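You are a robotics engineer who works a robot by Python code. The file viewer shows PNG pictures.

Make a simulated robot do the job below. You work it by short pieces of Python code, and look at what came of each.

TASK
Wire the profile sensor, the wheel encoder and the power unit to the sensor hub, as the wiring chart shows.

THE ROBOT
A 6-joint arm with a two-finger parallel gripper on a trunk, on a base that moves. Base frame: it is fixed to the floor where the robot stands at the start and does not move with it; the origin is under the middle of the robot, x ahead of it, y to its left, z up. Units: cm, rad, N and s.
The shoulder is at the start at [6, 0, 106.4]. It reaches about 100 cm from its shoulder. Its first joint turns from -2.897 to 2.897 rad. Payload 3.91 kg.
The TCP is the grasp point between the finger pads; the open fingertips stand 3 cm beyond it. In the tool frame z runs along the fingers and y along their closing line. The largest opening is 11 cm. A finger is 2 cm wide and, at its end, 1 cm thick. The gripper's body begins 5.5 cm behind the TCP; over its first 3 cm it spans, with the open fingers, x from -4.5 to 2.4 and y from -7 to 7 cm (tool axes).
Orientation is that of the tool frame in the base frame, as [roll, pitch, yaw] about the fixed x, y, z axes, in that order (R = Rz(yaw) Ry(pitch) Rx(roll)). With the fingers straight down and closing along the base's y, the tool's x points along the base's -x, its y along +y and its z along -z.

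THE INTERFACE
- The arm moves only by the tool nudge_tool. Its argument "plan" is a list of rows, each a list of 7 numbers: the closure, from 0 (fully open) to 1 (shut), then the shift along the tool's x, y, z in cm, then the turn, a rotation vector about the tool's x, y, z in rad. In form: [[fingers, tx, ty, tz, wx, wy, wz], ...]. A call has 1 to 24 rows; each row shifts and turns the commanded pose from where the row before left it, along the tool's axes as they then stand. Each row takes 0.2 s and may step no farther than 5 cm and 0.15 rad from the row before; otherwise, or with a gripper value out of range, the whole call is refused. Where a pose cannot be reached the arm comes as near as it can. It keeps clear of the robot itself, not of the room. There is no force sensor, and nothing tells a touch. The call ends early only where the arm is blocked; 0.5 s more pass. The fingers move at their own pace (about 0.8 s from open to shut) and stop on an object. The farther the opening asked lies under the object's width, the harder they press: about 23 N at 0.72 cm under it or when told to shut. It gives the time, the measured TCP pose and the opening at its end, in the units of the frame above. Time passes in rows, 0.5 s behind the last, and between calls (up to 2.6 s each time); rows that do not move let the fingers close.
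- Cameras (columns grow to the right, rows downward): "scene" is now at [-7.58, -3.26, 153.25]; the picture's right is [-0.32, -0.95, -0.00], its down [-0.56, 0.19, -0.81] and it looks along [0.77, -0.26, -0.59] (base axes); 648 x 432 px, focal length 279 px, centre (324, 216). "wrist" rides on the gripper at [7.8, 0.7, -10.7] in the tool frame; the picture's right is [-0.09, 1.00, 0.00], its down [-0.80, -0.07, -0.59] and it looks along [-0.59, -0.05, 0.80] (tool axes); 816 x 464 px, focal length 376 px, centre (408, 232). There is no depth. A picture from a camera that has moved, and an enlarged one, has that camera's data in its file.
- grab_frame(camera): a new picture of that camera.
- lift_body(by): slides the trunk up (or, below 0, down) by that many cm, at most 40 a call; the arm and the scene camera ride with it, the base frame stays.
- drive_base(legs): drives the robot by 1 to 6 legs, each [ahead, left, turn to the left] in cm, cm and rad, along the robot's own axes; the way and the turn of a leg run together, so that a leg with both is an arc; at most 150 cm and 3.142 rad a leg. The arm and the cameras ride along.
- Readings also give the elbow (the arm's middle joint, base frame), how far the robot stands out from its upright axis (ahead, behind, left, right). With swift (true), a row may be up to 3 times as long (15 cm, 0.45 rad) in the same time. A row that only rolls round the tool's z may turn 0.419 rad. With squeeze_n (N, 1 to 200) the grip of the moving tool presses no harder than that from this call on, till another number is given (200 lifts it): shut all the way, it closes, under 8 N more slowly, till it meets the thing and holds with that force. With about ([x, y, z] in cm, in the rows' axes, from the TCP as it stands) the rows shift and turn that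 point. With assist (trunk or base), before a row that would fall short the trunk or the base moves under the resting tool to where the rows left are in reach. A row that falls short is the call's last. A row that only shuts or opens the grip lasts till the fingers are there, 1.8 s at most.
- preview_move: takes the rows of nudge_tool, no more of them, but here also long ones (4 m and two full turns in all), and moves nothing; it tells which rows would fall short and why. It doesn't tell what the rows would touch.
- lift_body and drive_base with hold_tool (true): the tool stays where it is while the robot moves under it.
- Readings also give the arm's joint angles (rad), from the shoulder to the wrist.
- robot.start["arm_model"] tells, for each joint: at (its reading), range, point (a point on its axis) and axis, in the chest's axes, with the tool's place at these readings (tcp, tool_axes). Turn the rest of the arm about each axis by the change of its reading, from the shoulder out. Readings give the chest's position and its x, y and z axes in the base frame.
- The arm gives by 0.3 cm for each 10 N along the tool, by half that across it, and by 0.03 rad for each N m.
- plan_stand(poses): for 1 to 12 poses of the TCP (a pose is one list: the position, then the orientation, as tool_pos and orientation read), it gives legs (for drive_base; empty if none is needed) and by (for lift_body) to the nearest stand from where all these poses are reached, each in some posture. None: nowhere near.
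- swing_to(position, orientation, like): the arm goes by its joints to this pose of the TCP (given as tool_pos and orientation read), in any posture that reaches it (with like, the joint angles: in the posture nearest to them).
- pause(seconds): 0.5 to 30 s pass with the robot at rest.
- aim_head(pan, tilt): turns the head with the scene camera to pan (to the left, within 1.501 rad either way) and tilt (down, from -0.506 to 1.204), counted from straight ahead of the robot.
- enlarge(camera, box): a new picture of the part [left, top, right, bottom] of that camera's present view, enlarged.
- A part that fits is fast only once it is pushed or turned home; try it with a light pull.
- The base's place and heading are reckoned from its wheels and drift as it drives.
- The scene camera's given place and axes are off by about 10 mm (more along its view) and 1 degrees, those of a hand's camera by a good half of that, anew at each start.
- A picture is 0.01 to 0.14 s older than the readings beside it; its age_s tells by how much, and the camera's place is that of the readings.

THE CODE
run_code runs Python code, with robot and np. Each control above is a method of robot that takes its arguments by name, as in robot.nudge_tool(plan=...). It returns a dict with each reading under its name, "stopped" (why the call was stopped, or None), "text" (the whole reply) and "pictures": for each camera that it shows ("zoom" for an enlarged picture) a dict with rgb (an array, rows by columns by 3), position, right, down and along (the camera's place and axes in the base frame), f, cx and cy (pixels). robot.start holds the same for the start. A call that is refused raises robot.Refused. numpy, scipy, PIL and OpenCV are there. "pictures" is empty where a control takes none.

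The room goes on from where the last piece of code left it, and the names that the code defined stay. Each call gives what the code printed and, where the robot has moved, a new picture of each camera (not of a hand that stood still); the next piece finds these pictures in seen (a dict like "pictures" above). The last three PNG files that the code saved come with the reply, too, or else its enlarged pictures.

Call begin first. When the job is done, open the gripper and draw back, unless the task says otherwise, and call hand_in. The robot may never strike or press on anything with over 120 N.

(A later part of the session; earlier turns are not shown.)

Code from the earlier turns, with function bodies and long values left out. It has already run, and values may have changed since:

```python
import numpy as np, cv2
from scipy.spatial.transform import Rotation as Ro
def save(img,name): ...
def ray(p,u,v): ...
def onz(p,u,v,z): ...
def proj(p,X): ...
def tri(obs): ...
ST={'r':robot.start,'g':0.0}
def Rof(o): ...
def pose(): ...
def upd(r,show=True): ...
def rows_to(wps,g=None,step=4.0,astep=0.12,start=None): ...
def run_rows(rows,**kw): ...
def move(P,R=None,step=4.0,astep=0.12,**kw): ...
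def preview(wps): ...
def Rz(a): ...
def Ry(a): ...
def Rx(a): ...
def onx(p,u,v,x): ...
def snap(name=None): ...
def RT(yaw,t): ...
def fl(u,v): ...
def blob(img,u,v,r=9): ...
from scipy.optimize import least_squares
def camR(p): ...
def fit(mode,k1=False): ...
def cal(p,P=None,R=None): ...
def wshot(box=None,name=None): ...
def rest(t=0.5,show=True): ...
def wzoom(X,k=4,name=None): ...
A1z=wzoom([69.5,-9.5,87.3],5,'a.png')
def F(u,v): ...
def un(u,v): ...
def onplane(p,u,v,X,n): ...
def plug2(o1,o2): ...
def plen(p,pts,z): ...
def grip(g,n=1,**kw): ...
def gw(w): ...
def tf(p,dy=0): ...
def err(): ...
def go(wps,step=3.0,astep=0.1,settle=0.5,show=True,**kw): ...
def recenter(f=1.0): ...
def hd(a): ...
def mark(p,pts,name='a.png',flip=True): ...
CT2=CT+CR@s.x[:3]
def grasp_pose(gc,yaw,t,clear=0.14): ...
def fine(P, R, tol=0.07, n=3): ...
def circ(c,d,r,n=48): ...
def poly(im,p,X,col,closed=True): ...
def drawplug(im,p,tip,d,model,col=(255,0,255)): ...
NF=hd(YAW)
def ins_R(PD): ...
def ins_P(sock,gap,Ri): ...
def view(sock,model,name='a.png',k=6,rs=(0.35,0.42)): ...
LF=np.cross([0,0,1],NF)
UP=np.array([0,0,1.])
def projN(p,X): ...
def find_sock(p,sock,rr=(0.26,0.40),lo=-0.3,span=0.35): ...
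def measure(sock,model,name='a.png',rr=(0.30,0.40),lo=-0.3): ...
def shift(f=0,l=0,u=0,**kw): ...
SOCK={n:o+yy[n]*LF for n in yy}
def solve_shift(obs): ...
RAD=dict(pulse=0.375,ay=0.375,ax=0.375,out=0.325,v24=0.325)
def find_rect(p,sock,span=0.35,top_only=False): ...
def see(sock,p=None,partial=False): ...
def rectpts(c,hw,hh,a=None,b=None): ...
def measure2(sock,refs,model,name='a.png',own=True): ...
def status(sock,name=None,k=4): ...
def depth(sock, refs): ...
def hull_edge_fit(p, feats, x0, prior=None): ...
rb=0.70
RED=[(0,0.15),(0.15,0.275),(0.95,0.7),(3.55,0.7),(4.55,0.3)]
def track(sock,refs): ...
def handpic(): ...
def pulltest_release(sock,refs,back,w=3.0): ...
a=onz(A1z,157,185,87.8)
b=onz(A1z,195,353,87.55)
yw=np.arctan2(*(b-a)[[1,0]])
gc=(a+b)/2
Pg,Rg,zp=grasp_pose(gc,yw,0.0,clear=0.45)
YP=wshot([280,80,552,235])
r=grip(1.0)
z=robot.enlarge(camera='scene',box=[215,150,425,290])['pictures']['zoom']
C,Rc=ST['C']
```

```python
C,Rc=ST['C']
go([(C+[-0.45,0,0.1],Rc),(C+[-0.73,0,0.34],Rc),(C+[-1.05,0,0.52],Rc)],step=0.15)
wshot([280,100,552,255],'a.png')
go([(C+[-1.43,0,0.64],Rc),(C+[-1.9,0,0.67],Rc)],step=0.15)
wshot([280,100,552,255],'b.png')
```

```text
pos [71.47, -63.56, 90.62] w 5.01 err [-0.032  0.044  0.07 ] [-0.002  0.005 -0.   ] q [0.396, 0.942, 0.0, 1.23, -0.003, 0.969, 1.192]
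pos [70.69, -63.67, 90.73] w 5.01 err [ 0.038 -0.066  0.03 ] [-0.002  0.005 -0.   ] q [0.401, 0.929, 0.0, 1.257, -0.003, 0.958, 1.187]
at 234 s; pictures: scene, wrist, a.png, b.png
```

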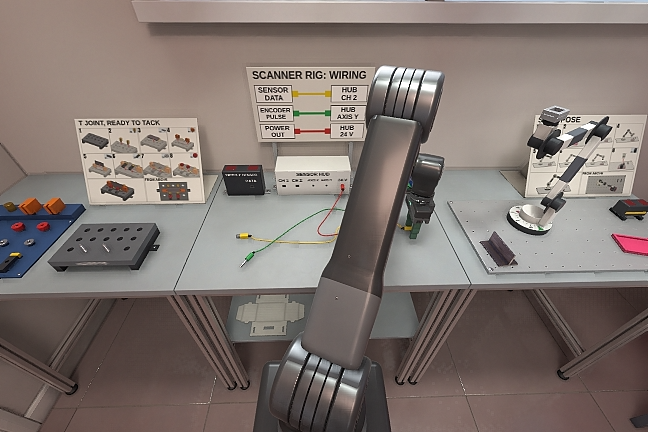

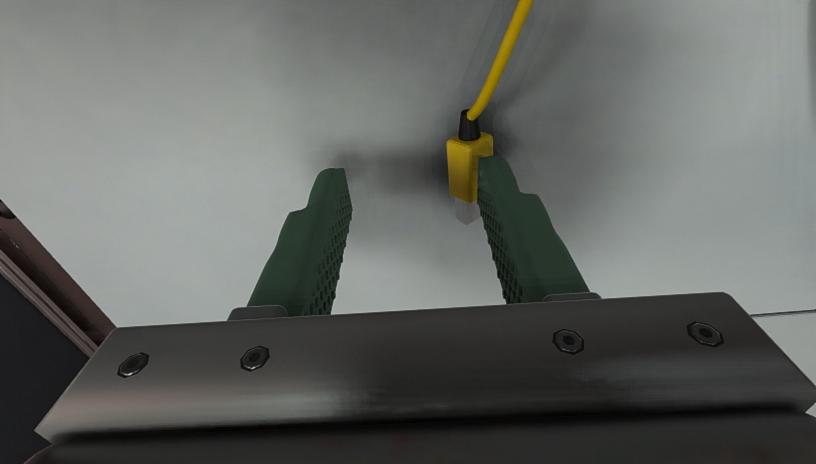

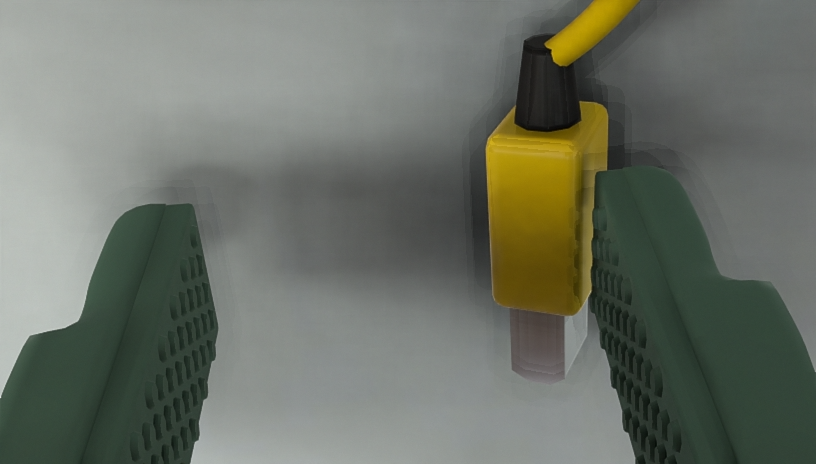

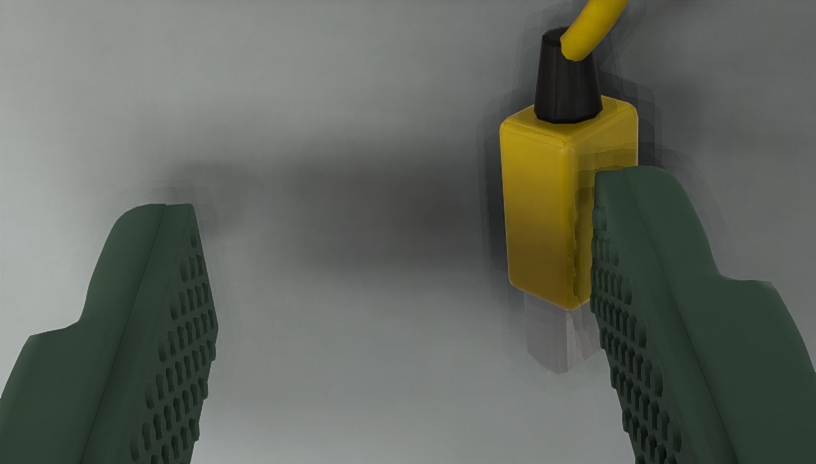

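```python
go([(C+[-2.5,0,0.57],Rc),(C+[-2.95,0,0.36],Rc)],step=0.15)
wshot([280,100,552,255],'a.png')
go([(C+[-2.95,0,1.6],Rc)],step=0.15)
wshot([280,80,552,235],'b.png')
```

```text
pos [69.59, -63.64, 90.65] w 5.01 err [-0.012 -0.036  0.26 ] [-0.002  0.005 -0.   ] q [0.407, 0.916, 0.0, 1.29, -0.003, 0.935, 1.18]
pos [69.64, -63.66, 91.74] w 5.01 err [ 0.038 -0.056  0.11 ] [-0.002  0.005 -0.   ] q [0.408, 0.899, 0.0, 1.286, -0.003, 0.958, 1.18]
at 239 s; pictures: scene, wrist, a.png, b.png
```

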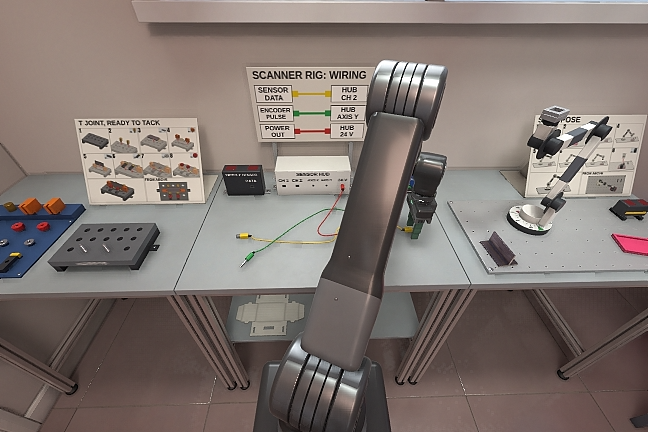

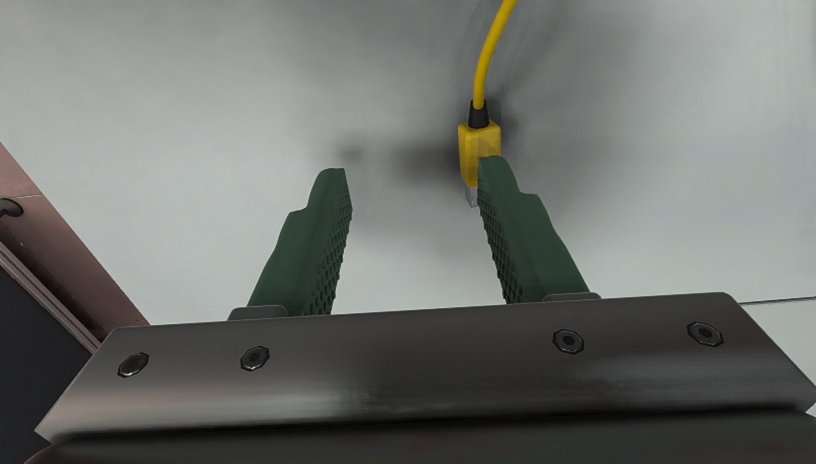

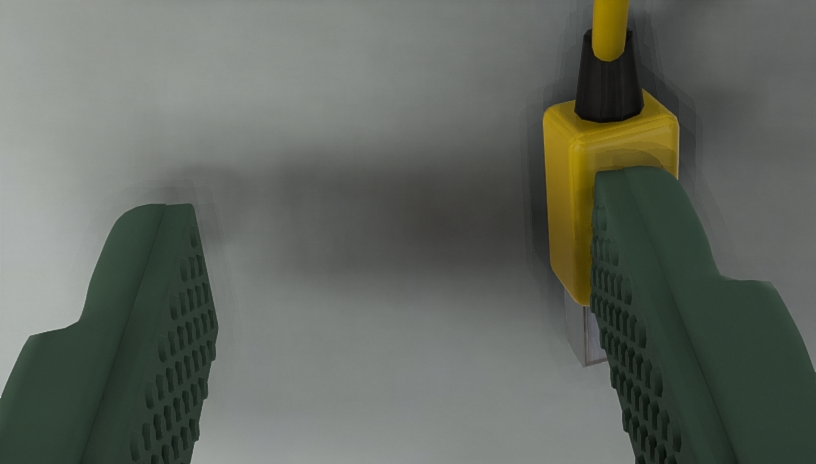

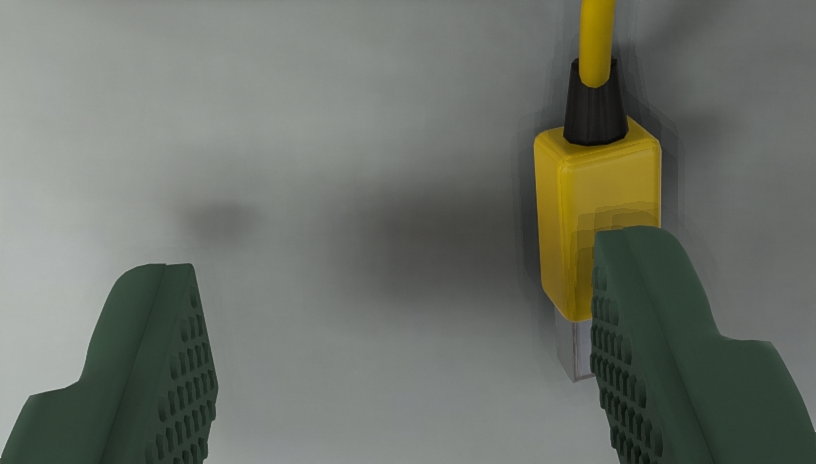

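```python
go([(C+[-3.25,0,0.9],Rc),(C+[-3.45,0,0.25],Rc)],step=0.2)
wshot([280,100,552,255],'a.png')
if ST['r']['tool_pos'][2]>90.42: go([(C+[-3.45,0,0.1],Rc)],step=0.2)
wshot([280,100,552,255],'b.png')
go([(C+[-3.45,0,1.6],Rc),(C+[-0.6,0,2.5],Rc)],step=0.3)
YQ=wshot([280,80,552,235],'c.png')
```

```text
pos [69.18, -63.64, 90.41] w 5.01 err [ 0.078 -0.036  0.13 ] [-0.002  0.005 -0.   ] q [0.41, 0.911, 0.0, 1.307, -0.003, 0.923, 1.176]
pos [71.77, -63.57, 92.6] w 5.01 err [-0.182  0.034  0.07 ] [-0.002  0.005 -0.   ] q [0.393, 0.916, 0.0, 1.21, -0.003, 1.016, 1.194]
at 245 s; pictures: scene, wrist, a.png, b.png, c.png
```

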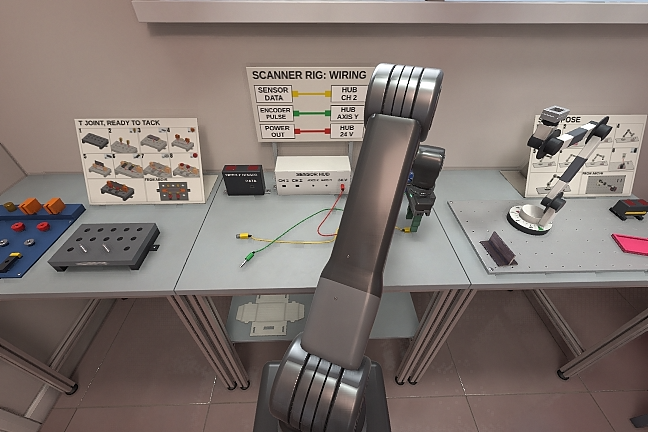

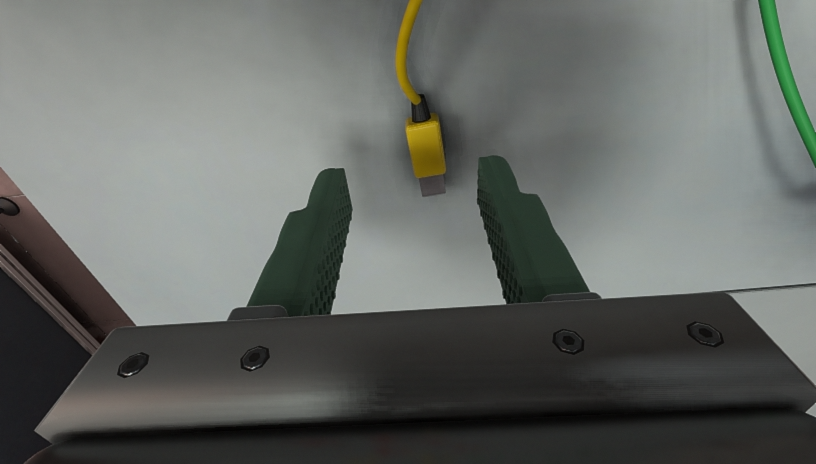

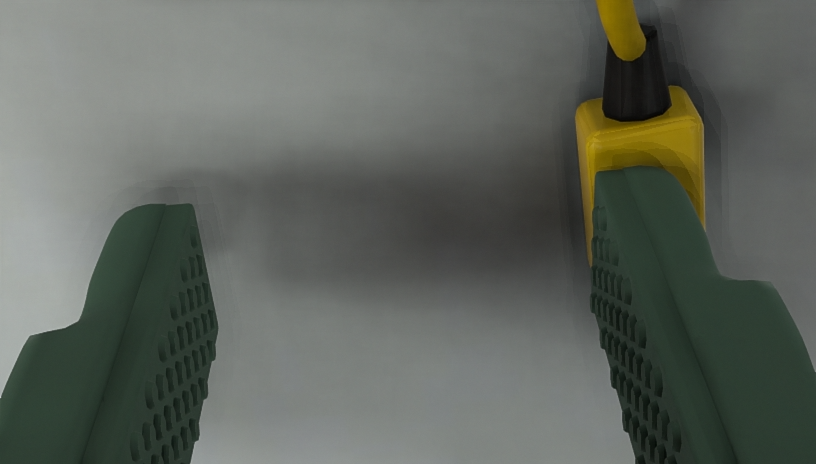

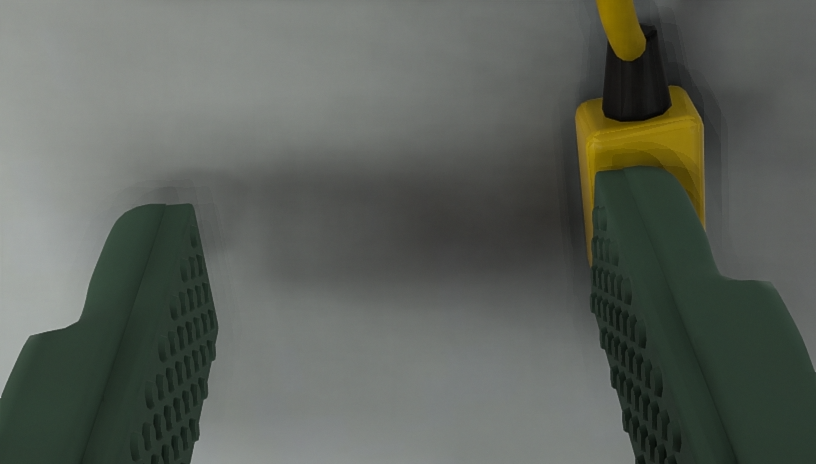

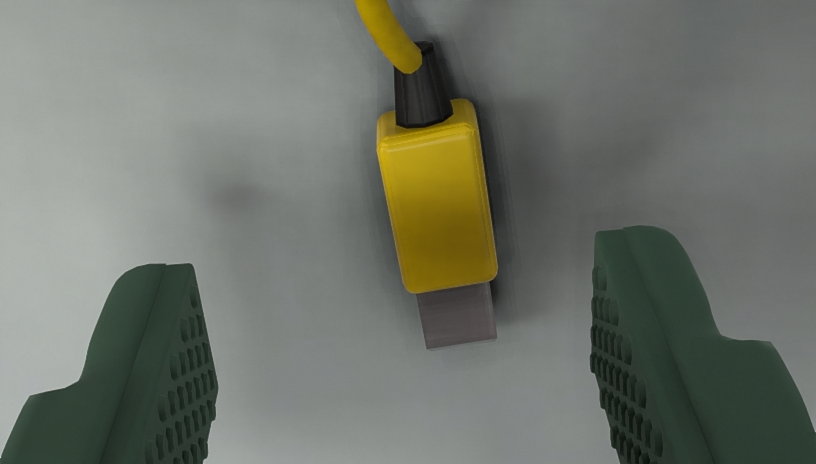

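```python
go([([71,-62,98],None),([68,-56,98],RT(-0.2,0.1))])
grip(gw(3.4))
E1=wshot(); E1z=wzoom([65.8,-54,86.7],3,'a.png')
go([([66.5,-52.5,95],RT(-1.8,0.17))])
E2=wshot(); E2z=wzoom([65.8,-54,86.7],3,'b.png')
```

```text
pos [67.92, -56.01, 98.05] w 5.01 err [-0.08 -0.01  0.05] [ 0.003  0.002 -0.   ] q [0.291, 0.682, 0.0, 1.48, 0.012, 0.88, -0.08]
t 249.9 pos [67.93, -56.03, 98.07] ori [3.137, 0.097, 2.941] w 3.41 q [0.291, 0.682, 0.0, 1.48, 0.012, 0.883, -0.08] stopped None
pos [66.58, -52.51, 95.34] w 3.41 err [ 0.08 -0.01  0.34] [ 0.     0.002 -0.002] q [0.159, 0.724, 0.0, 1.567, -0.22, 0.878, 1.803]
at 254 s; pictures: scene, wrist, a.png, b.png
```

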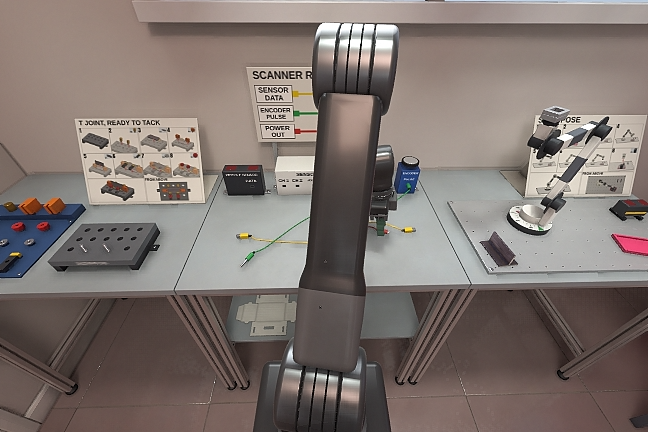

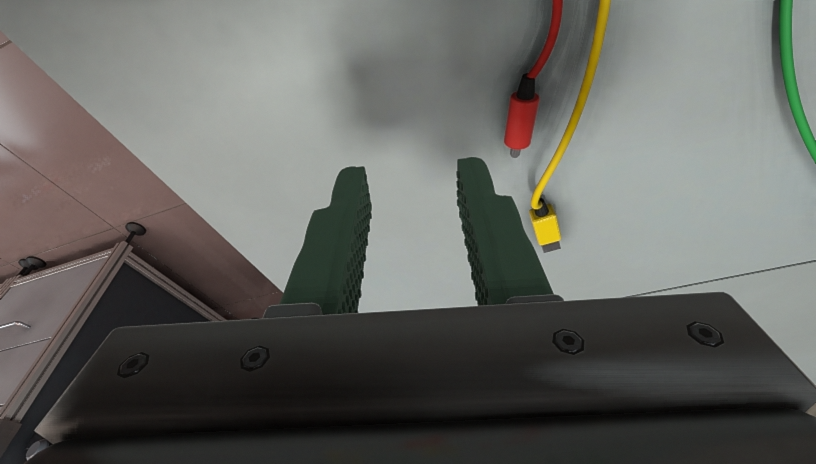

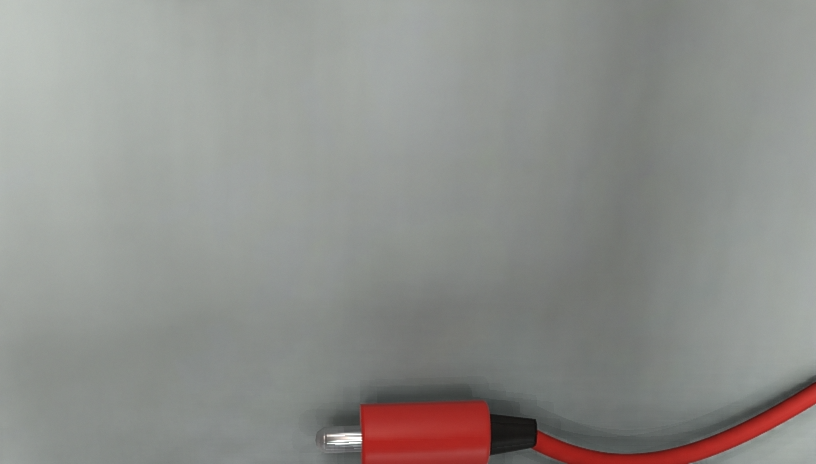

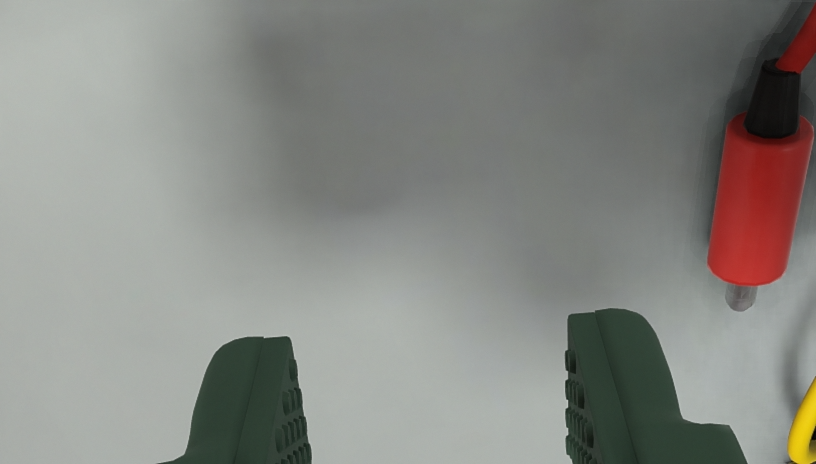

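```python
R2=plug2([(E1z,316,440),(E2z,741,304)],[(E1z,537,432),(E2z,781,66)])
print([onz(E2,u,v,86.5) for u,v in[(598,40),(585,90),(570,135),(550,170)]])
tip,tail,d=R2
gc=tail+2.1*d; gc[2]=86.70
grip(gw(2.5))
Pg,Rg,zp=grasp_pose(gc,np.arctan2(d[1],d[0]),np.radians(10)); print(Pg,zp)
go([(Pg+[0,0,2.0],Rg)],step=1.5)
fine(Pg+[0,0,2.0],Rg,tol=0.1,n=1)
RP1=wshot([280,100,552,255]); mark(RP1,[tip,tail,gc],flip=False)
```

```text
tip [ 71.144 -57.245  86.861] [0.06, 0.06] tail [ 72.204 -52.851  86.985] [0.06, 0.06] len 4.521534125608072 yaw -1.807546968653735 pitch -0.027396508280232122
[array([ 75.441, -52.47 ,  86.5  ]), array([ 74.931, -54.75 ,  86.5  ]), array([ 74.205, -57.178,  86.5  ]), array([ 73.066, -59.272,  86.5  ])]
t 254.8 pos [66.57, -52.55, 95.37] ori [-3.138, 0.17, 1.34] w 2.5 q [0.161, 0.724, 0.0, 1.566, -0.22, 0.881, 1.801] stopped None
[ 71.782 -54.6    89.268] 2.5812390309461897
pos [71.9, -54.44, 91.56] w 2.5 err [0.118 0.16  0.292] [-0.003  0.004 -0.002] q [0.18, 0.88, 0.0, 1.391, -0.227, 0.899, 1.791]
fine [ 71.77 -54.71  91.23] [-0.012 -0.11  -0.038] [-0.    -0.003 -0.004]
at 258 s; pictures: scene, wrist, a.png
```

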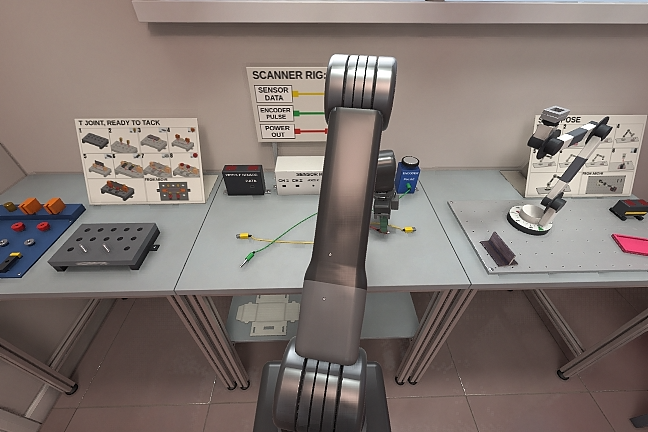

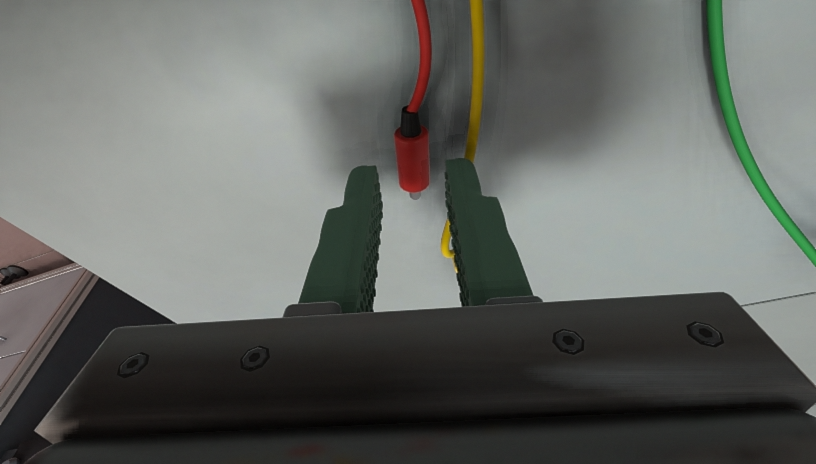

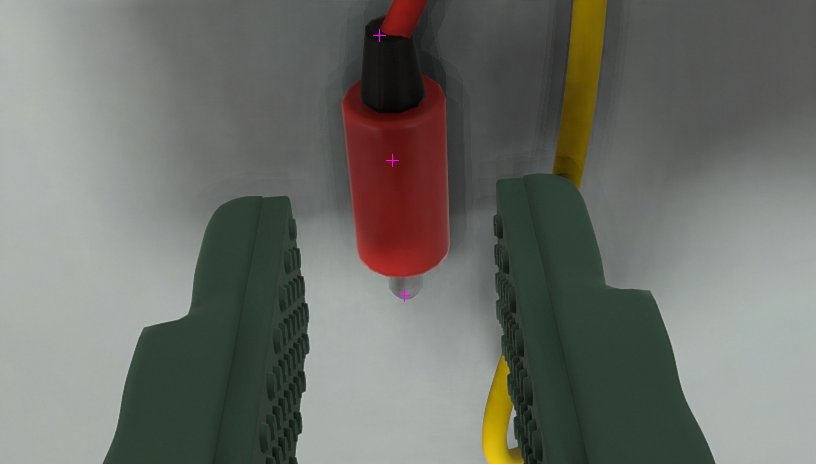

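```python
grip(gw(2.2))
C,Rc=ST['C']; off=Rc@np.array([0,-0.12,0])+0.1*(-d)
go([(C+off,Rc)],show=False,settle=0); go([(C+off-[0,0,1.1],Rc)],step=0.5)
wshot([280,100,552,255],'a.png')
go([(C+off-[0,0,1.95],Rc)],step=0.5)
H00=wshot([312,120,516,236],'b.png')
```

```text
t 258.6 pos [71.64, -54.74, 91.19] ori [3.142, 0.175, 1.334] w 2.21 q [0.185, 0.881, 0.0, 1.4, -0.227, 0.885, 1.787] stopped None
pos [71.48, -54.59, 89.96] w 2.21 err [-0.115  0.013  0.023] [-0.002  0.003 -0.001] q [0.183, 0.897, 0.0, 1.408, -0.232, 0.859, 1.798]
pos [71.59, -54.6, 89.24] w 2.21 err [-0.005  0.003  0.153] [-0.002  0.003 -0.001] q [0.185, 0.913, 0.0, 1.412, -0.236, 0.841, 1.801]
at 262 s; pictures: scene, wrist, a.png, b.png
```

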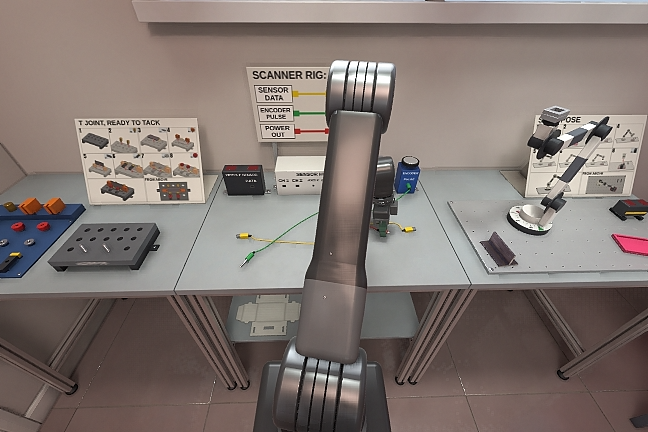

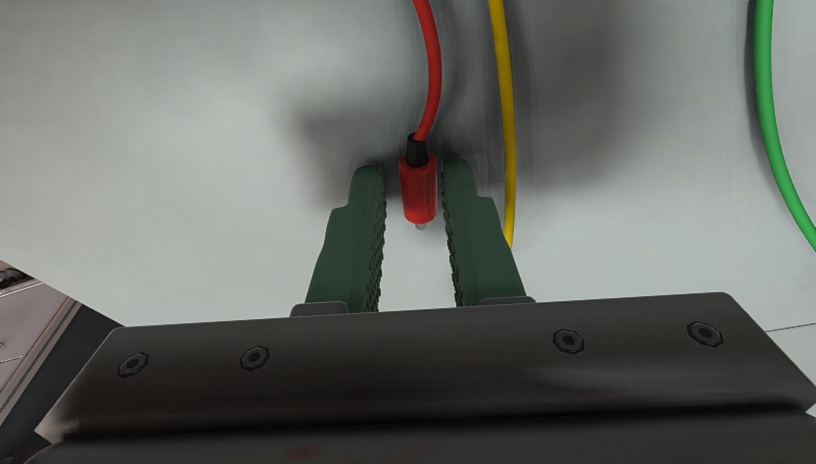

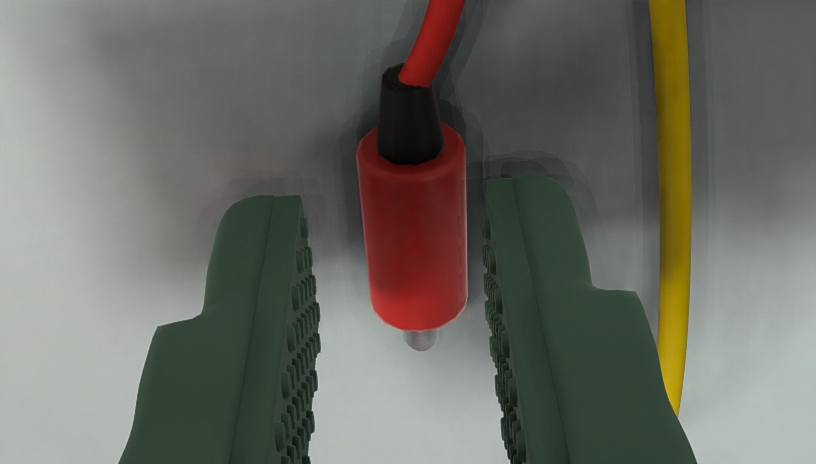

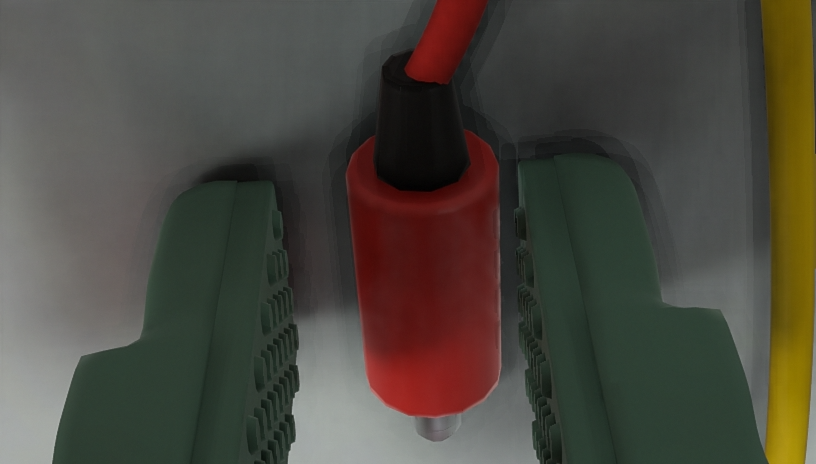

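```python
C,Rc=ST['C']; go([(C+Rc@np.array([0,0.2,0])+[0,0,0.03],Rc)],step=0.3)
r=grip(1.0); rest()
H0=wshot([312,120,516,236],'a.png')
C,Rc=ST['C']
if not r['stopped']: go([(C+[0,0,6],Rc)],step=1.0)
H2=wshot([312,120,516,236],'b.png')
```

```text
pos [71.76, -54.75, 89.24] w 2.21 err [-0.03  -0.101  0.123] [-0.002  0.003 -0.001] q [0.185, 0.915, 0.0, 1.405, -0.234, 0.846, 1.799]
t 264.2 pos [71.75, -54.69, 89.26] ori [3.142, 0.175, 1.334] w 1.28 q [0.183, 0.915, 0.0, 1.405, -0.234, 0.846, 1.799] stopped None
t 264.7 pos [71.75, -54.69, 89.26] ori [3.142, 0.175, 1.334] w 1.28 q [0.185, 0.915, 0.0, 1.405, -0.234, 0.846, 1.799] stopped None
pos [71.7, -54.72, 95.38] w 1.28 err [-0.09  -0.071  0.263] [-0.002  0.003 -0.001] q [0.185, 0.817, 0.0, 1.375, -0.211, 0.972, 1.763]
at 267 s; pictures: scene, wrist, a.png, b.png
```

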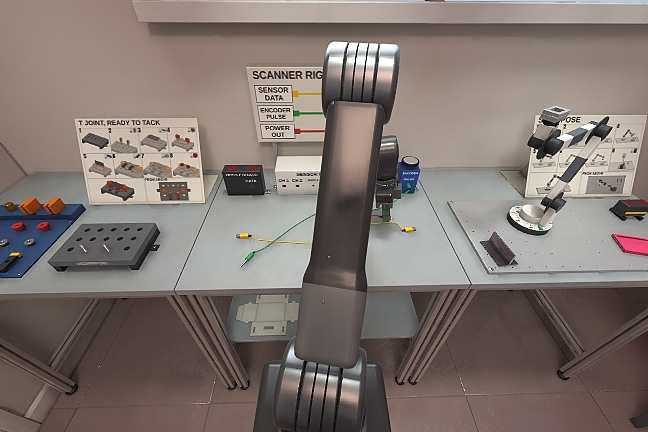

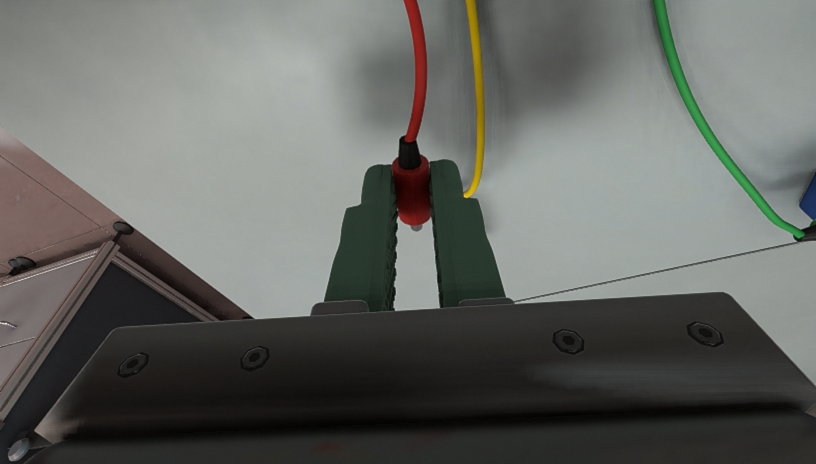

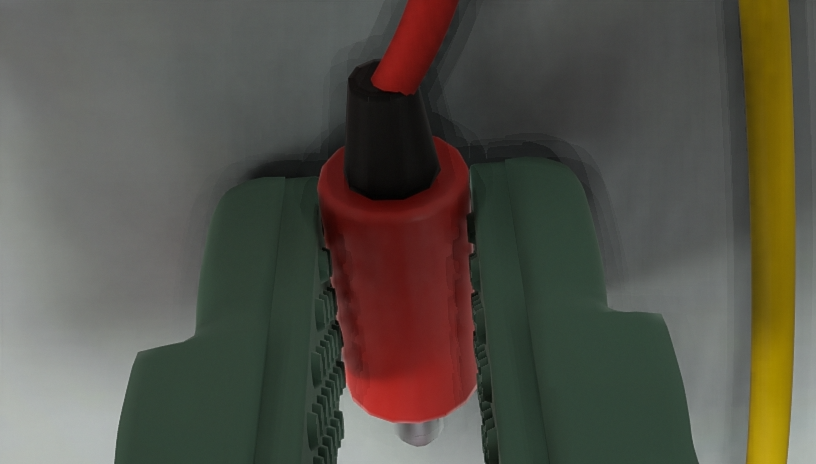

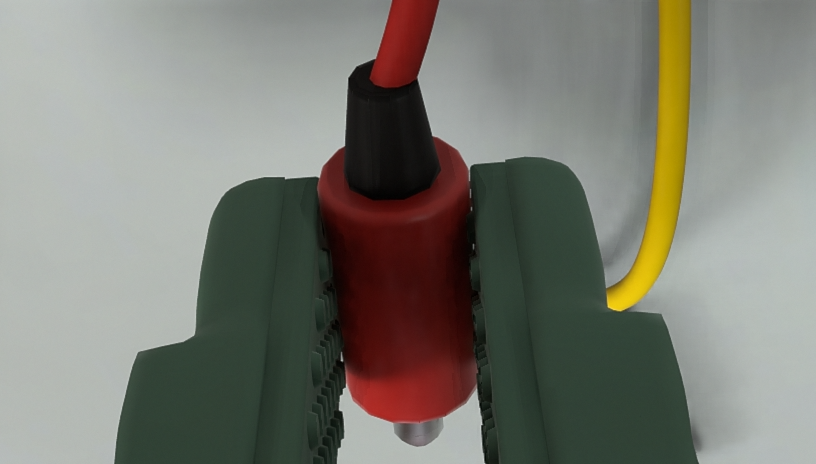

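```python
f1=[(3.55,rb,'l',318,0),(3.55,rb,'r',470,0),(0.95,rb,'l',345,0),(0.95,rb,'r',478,0),(0.95,rb,'b',0,422),(4.55,0,'c',383,80)]
PT,PD=hull_edge_fit(H2,f1,[-2.3,0,3,0.17,0],(0.19,0.015)); print('world',H0['P']+H0['R']@PT,H0['R']@PD)
Ri=ins_R(PD); print(Ro.from_matrix(Ri).as_euler('xyz'))
go([([76,-55,97],RT(-1.0,0.175)),(ins_P('out',6,Ri)+[0,0,2],Ri)],step=1.5,astep=0.07)
go([(ins_P('out',1.4,Ri),Ri)],step=1)
refs=['v24']
g,l,u=measure2('out',refs,RED)
```

```text
x [-2.272 -0.018  3.034  0.185 -0.002] sd [0.046 0.01  0.053 0.01  0.003] res [-0.9 -0.8 -0.   0.6 -0.1  1.2  0.1 -0.3]
world [ 71.082 -57.374  86.668] [-0.237 -0.971 -0.01 ]
[-3.142  0.185 -3.096]
pos [84.04, -55.47, 95.27] w 1.28 err [ 0.017 -0.107  0.082] [ 0.002 -0.003 -0.002] q [0.23, 0.972, 0.0, 1.007, 0.059, 0.979, -0.286]
pos [88.54, -55.18, 93.4] w 1.28 err [-0.079 -0.015  0.212] [ 0.002 -0.003 -0.002] q [0.213, 1.087, 0.0, 0.827, 0.054, 1.042, -0.262]
scores [np.float64(0.86), np.float64(0.1)] res [  1.1  16.2  -1.1 -15.7] dl [-0.284  0.008  0.114] | gap 1.756 need left -0.006 up -0.333 | axis left -0.0025 up 0.0027
at 276 s; pictures: scene, wrist, a.png
```

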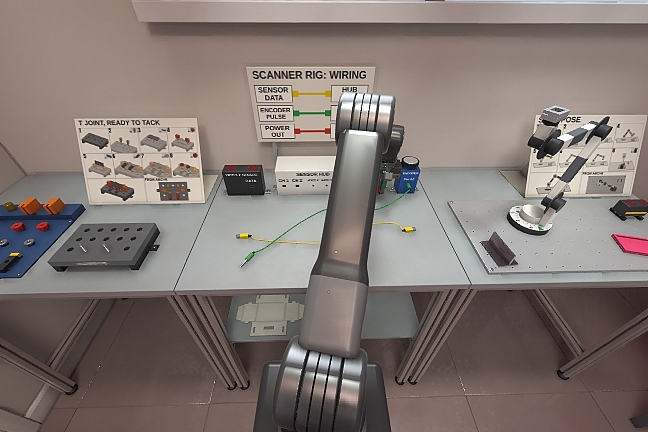

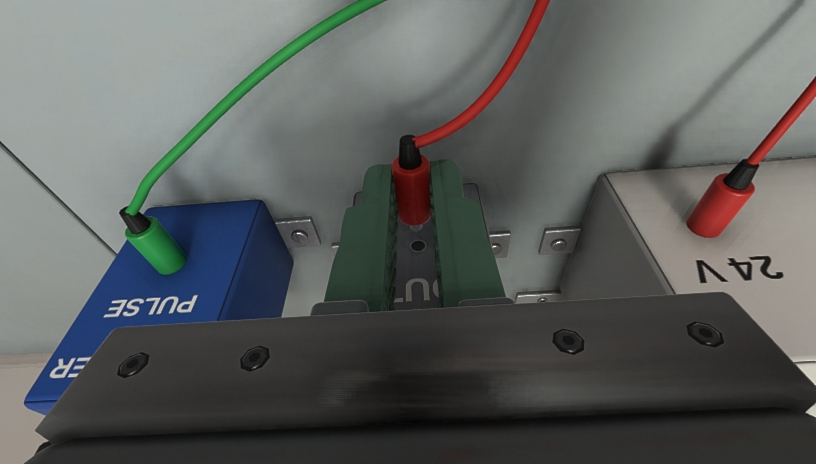

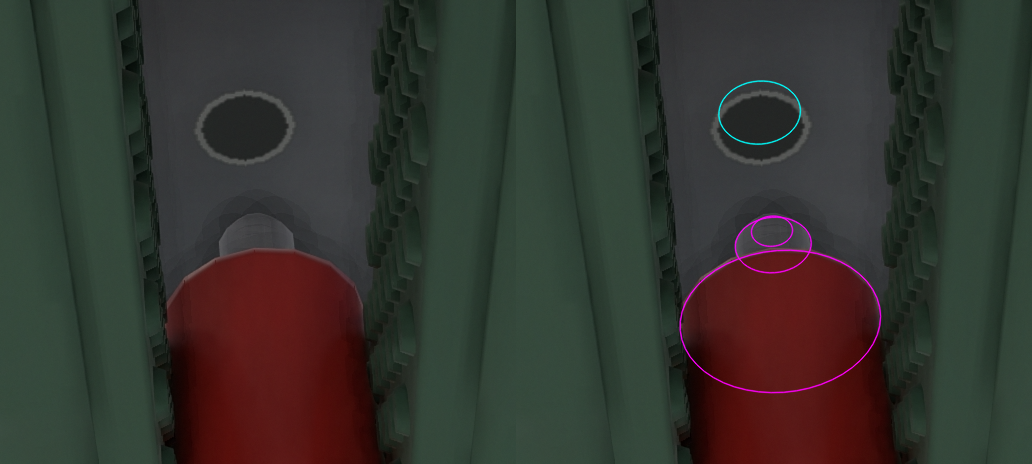

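```python
PT=CT2+(PT-CT2)*(1-0.13/np.linalg.norm(PT-CT2))
FE=[]
def measure1(sock,model,name='a.png'):
    # forward place: commanded pose plus the mean lead of the readings
    P,R=pose(); C,Rc=ST['C']; FE.append((P-C)@NF); df=np.mean(FE)-FE[-1]
    p=wzoom(P+R@PT,6); o=see(sock,p,True)
    f=lambda x: proj(p,SOCK[sock]-(df*NF+x[0]*LF+x[1]*UP))-o[2]
    x=least_squares(f,[0,0]).x; dl=df*NF+x[0]*LF+x[1]*UP
    tip=P+R@PT; c=SOCK[sock]-dl; e=c-tip; im=p['rgb'].copy(); dd=R@PD
    if model=='rect':
        b_=np.cross(dd,PW(R)); poly(im,p,rectpts(tip,0.6,0.25,PW(R),b_),(255,0,255));poly(im,p,rectpts(tip-0.15*dd,0.6,0.4,PW(R),b_),(255,0,255)); poly(im,p,rectpts(c,0.65,0.45),(0,255,255))
    else:
        drawplug(im,p,tip,dd,model[:3]); poly(im,p,circ(c,NF,RAD[sock]),(0,255,255))
    save(np.hstack([p['rgb'][::-1,::-1][:,150:-150],im[::-1,::-1][:,150:-150]]),name)
    print('score',round(float(o[3]),2),'dl',dl,f'| gap {e@NF:.3f} need left {e@LF:.3f} up {e@UP:.3f} | axis left {dd@LF:.4f} up {dd@UP:.4f}')
    return e@NF,e@LF,e@UP
g,l,u=measure1('out',RED)
shift(g-0.8,l,u); g,l,u=measure1('out',RED,'a.png')
shift(g-0.4,l,u); g,l,u=measure1('out',RED,'b.png')
shift(g-0.12,0.7*l,0.7*u); g,l,u=measure1('out',RED,'c.png')
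```

```text
score 0.86 dl [-0.001  0.014  0.044] | gap 1.568 need left -0.003 up -0.351 | axis left -0.0025 up 0.0027
pos [89.32, -55.22, 93.24] w 1.28 err [-0.067 -0.085  0.403] [ 0.002 -0.003 -0.002] q [0.211, 1.108, 0.0, 0.792, 0.052, 1.056, -0.258]
score 0.85 dl [-0.006  0.032 -0.084] | gap 0.795 need left 0.053 up -0.063 | axis left -0.0025 up 0.0027
pos [89.77, -55.11, 93.15] w 1.28 err [-0.01  -0.045  0.376] [ 0.002 -0.003 -0.002] q [0.208, 1.117, 0.0, 0.773, 0.052, 1.066, -0.255]
score 0.86 dl [-0.043  0.02   0.022] | gap 0.379 need left -0.027 up -0.080 | axis left -0.0025 up 0.0027
pos [90.2, -55.11, 92.93] w 1.28 err [ 0.161 -0.037  0.212] [ 0.002 -0.003 -0.002] q [0.208, 1.127, 0.0, 0.757, 0.052, 1.073, -0.255]
score 0.93 dl [-0.159 -0.018  0.1  ] | gap 0.067 need left 0.024 up 0.063 | axis left -0.0025 up 0.0027
at 279 s; pictures: scene, wrist, a.png, b.png, c.png
```

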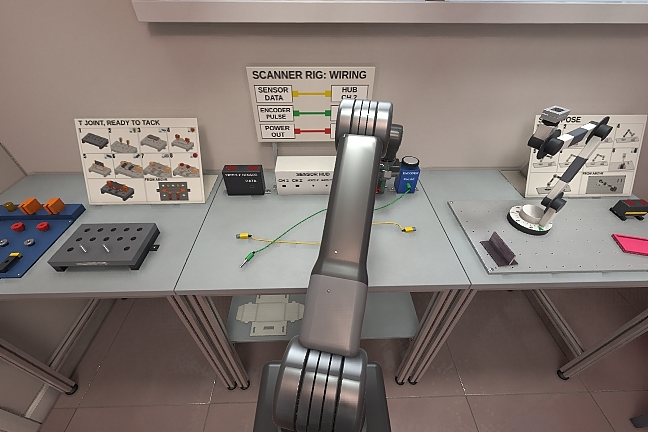

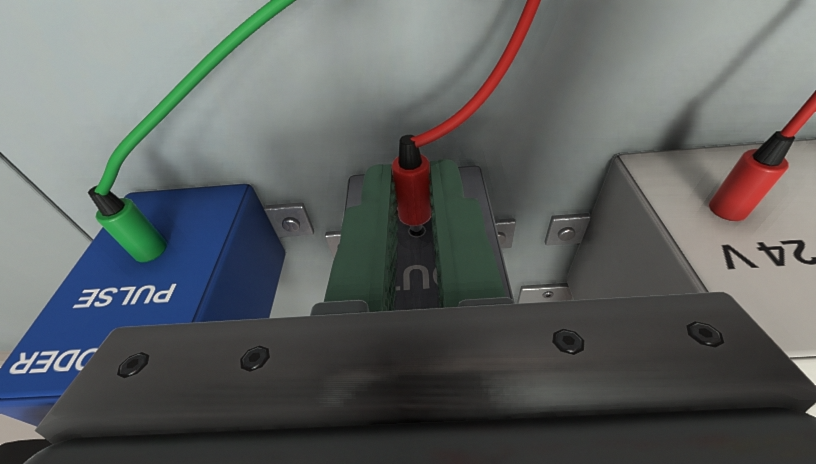

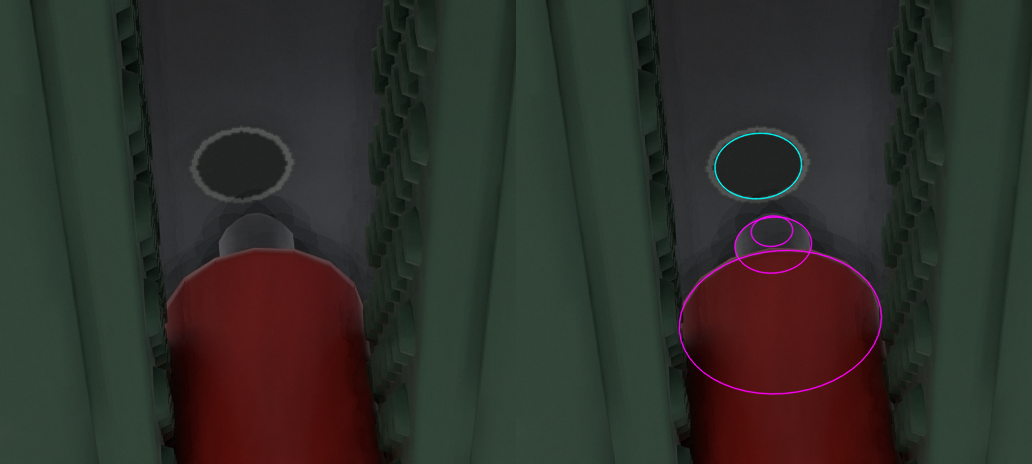

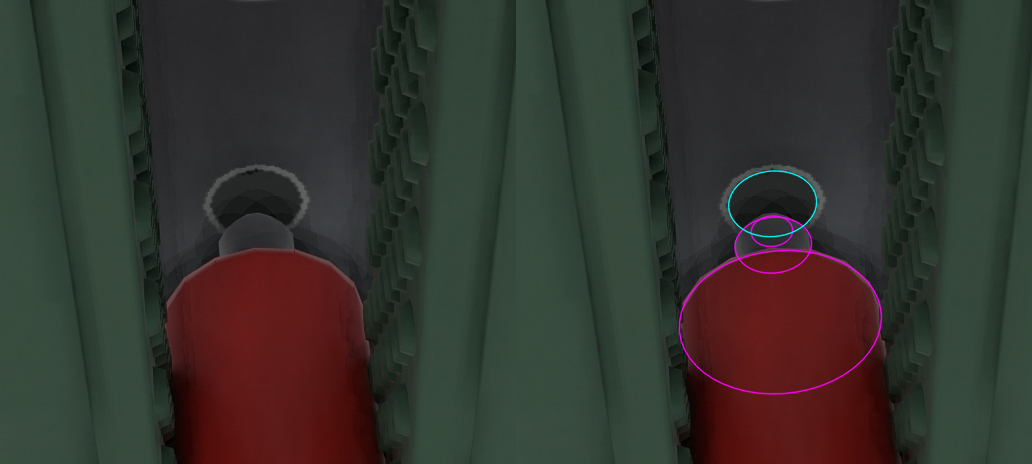

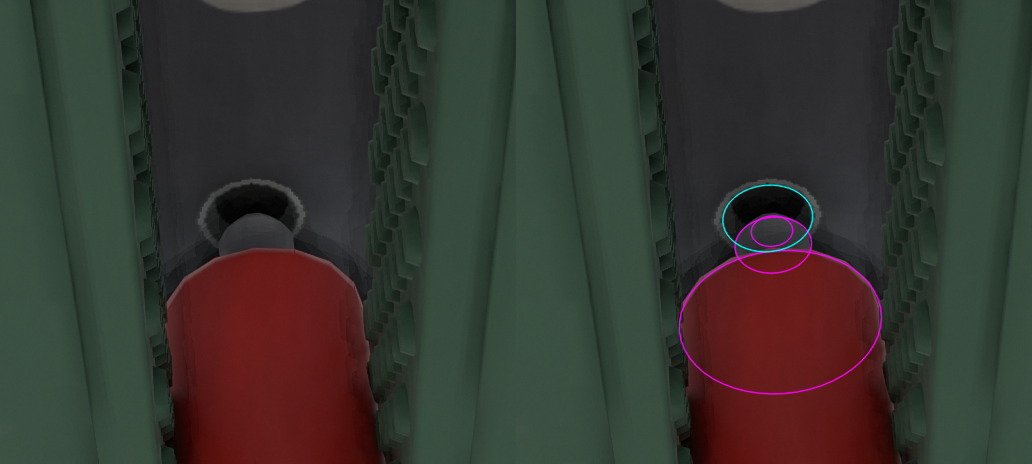

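```python
def ortho(p,c,hw=2.0,hh=0.8,res=0.01):
    a=np.arange(-hw,hw,res);b=np.arange(-hh,hh,res); A,B=np.meshgrid(a,b)
    X=c+A.reshape(-1,1)*LF+B.reshape(-1,1)*UP; u,v=projN(p,X)
    g=p['rgb'].astype(np.float32).mean(2)
    return cv2.remap(g,(u-.5).reshape(A.shape).astype(np.float32),(v-.5).reshape(A.shape).astype(np.float32),cv2.INTER_LINEAR,borderMode=cv2.BORDER_REPLICATE)
def set_marks(cs,dl):
    global MK
    MK=[]
    for c in cs:
        p=wzoom(c,4); MK.append((c,ortho(p,c-dl,1.5,0.6)))
def marks_shift():
    ob=[];sc=[]
    for c,T_ in MK:
        p=wzoom(c,4); I=ortho(p,c,2.0,1.1); m=cv2.matchTemplate(I,T_,cv2.TM_CCOEFF_NORMED); _,mx,_,(x,y)=cv2.minMaxLoc(m)
        ob.append((p,c,proj(p,c+(x-50)*0.01*LF+(y-50)*0.01*UP))); sc.append(round(mx,2))
    dl,rs=solve_shift(ob); return dl,sc
def track(sock,refs=None):
    P,R=pose(); dl,sc=marks_shift(); e=SOCK[sock]-dl-(P+R@PT); C,Rc=ST['C']; ec=SOCK[sock]-(C+Rc@PT)
    print(f'gap {e@NF:.3f} left {e@LF:.3f} up {e@UP:.3f} | cmd gap {ec@NF:.2f} | pitch',ST['r']['orientation'][1],'w',ST['r']['grip_width'],sc)
    return e@NF
set_marks([SOCK['v24']+2.2*UP,SOCK['pulse']+2.2*UP],np.array([-0.159,-0.018,0.1]))
save(np.hstack([m[1][::-1,::-1] for m in MK]).astype(np.uint8),'c.png')
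track('out')
shift(0.22,0.015,0.03,step=0.25,show=False); track('out'); i1=wzoom(pose()[0]+pose()[1]@PT,6)['rgb'][::-1,::-1][:,200:-200]
shift(0.22,0,0,step=0.25,show=False); track('out'); i2=wzoom(pose()[0]+pose()[1]@PT,6)['rgb'][::-1,::-1][:,200:-200]
save(np.hstack([i1,i2]),'a.png')
```

```text
gap 0.061 left 0.021 up 0.065 | cmd gap 0.07 | pitch 0.188 w 1.28 [0.98, 0.97]
gap -0.080 left 0.018 up 0.036 | cmd gap -0.15 | pitch 0.189 w 1.28 [1.0, 0.99]
gap -0.233 left 0.016 up 0.030 | cmd gap -0.37 | pitch 0.186 w 1.28 [0.99, 0.99]
at 281 s; pictures: scene, wrist, c.png, a.png
```

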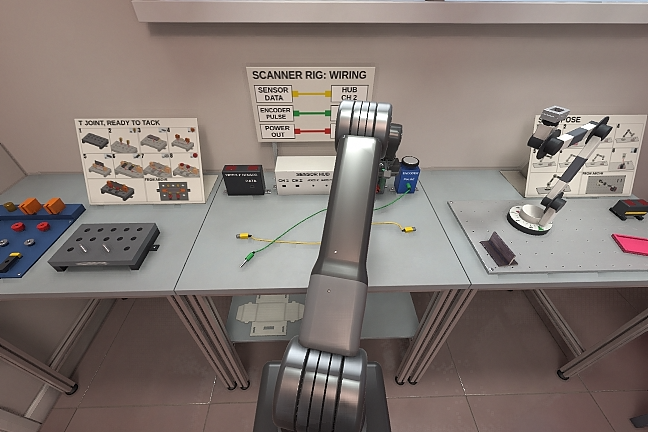

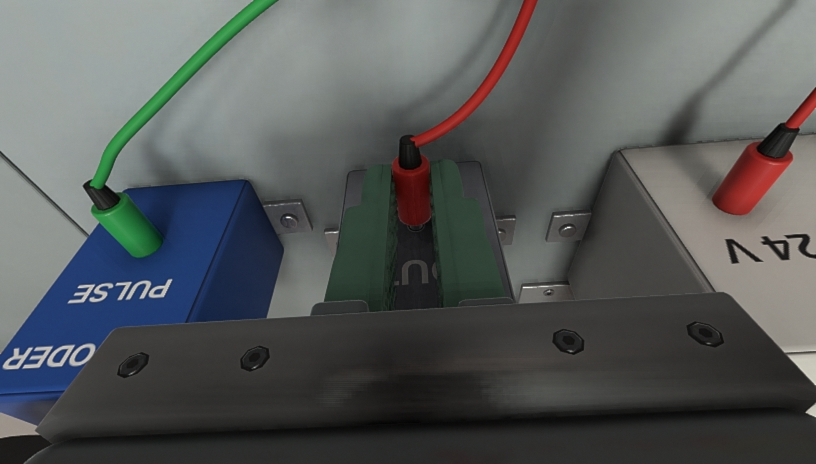

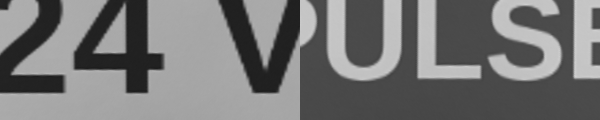

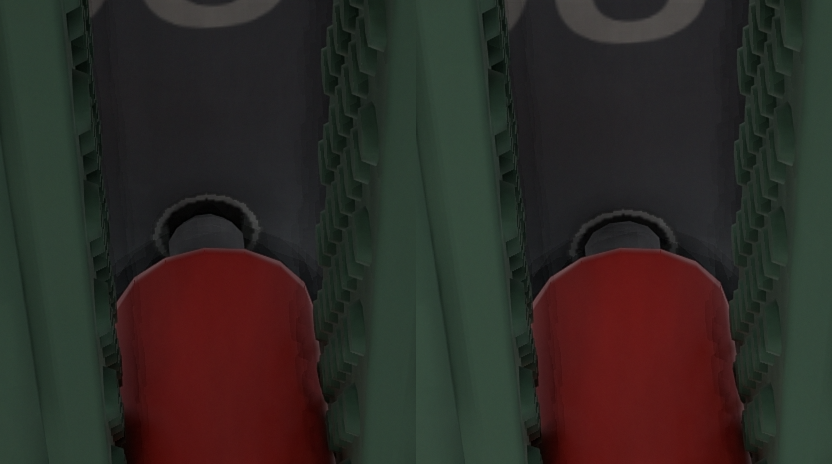

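```python
def push_home(sock,full,n=8,stepf=0.22):
    ims=[]; g0=track(sock)
    for i in range(n):
        r=shift(stepf,0,0,step=0.25,show=False); g1=track(sock); ims.append(handpic())
        C,Rc=ST['C']; lag=g1-(SOCK[sock]-(C+Rc@PT))@NF
        if r['stopped'] or (g0-g1<0.05 and g1<-full+0.15) or lag>0.85: break
        g0=g1
    save(np.hstack(ims[-5:]),'a.png'); return lag
lag=push_home('out',0.95); print(lag)
```

```text
gap -0.233 left 0.016 up 0.030 | cmd gap -0.37 | pitch 0.186 w 1.28 [0.99, 0.99]
gap -0.367 left 0.022 up 0.031 | cmd gap -0.59 | pitch 0.184 w 1.28 [0.99, 0.99]
gap -0.422 left 0.021 up 0.028 | cmd gap -0.81 | pitch 0.182 w 1.28 [0.99, 0.99]
gap -0.538 left 0.002 up 0.025 | cmd gap -1.03 | pitch 0.178 w 1.28 [0.98, 0.98]
gap -0.894 left 0.003 up 0.019 | cmd gap -1.25 | pitch 0.181 w 1.28 [0.9, 0.98]
gap -0.975 left 0.007 up 0.022 | cmd gap -1.47 | pitch 0.179 w 1.28 [0.89, 0.97]
gap -0.965 left 0.026 up 0.034 | cmd gap -1.69 | pitch 0.171 w 1.28 [0.9, 0.96]
0.7221265341005013
at 286 s; pictures: scene, wrist, a.png
```

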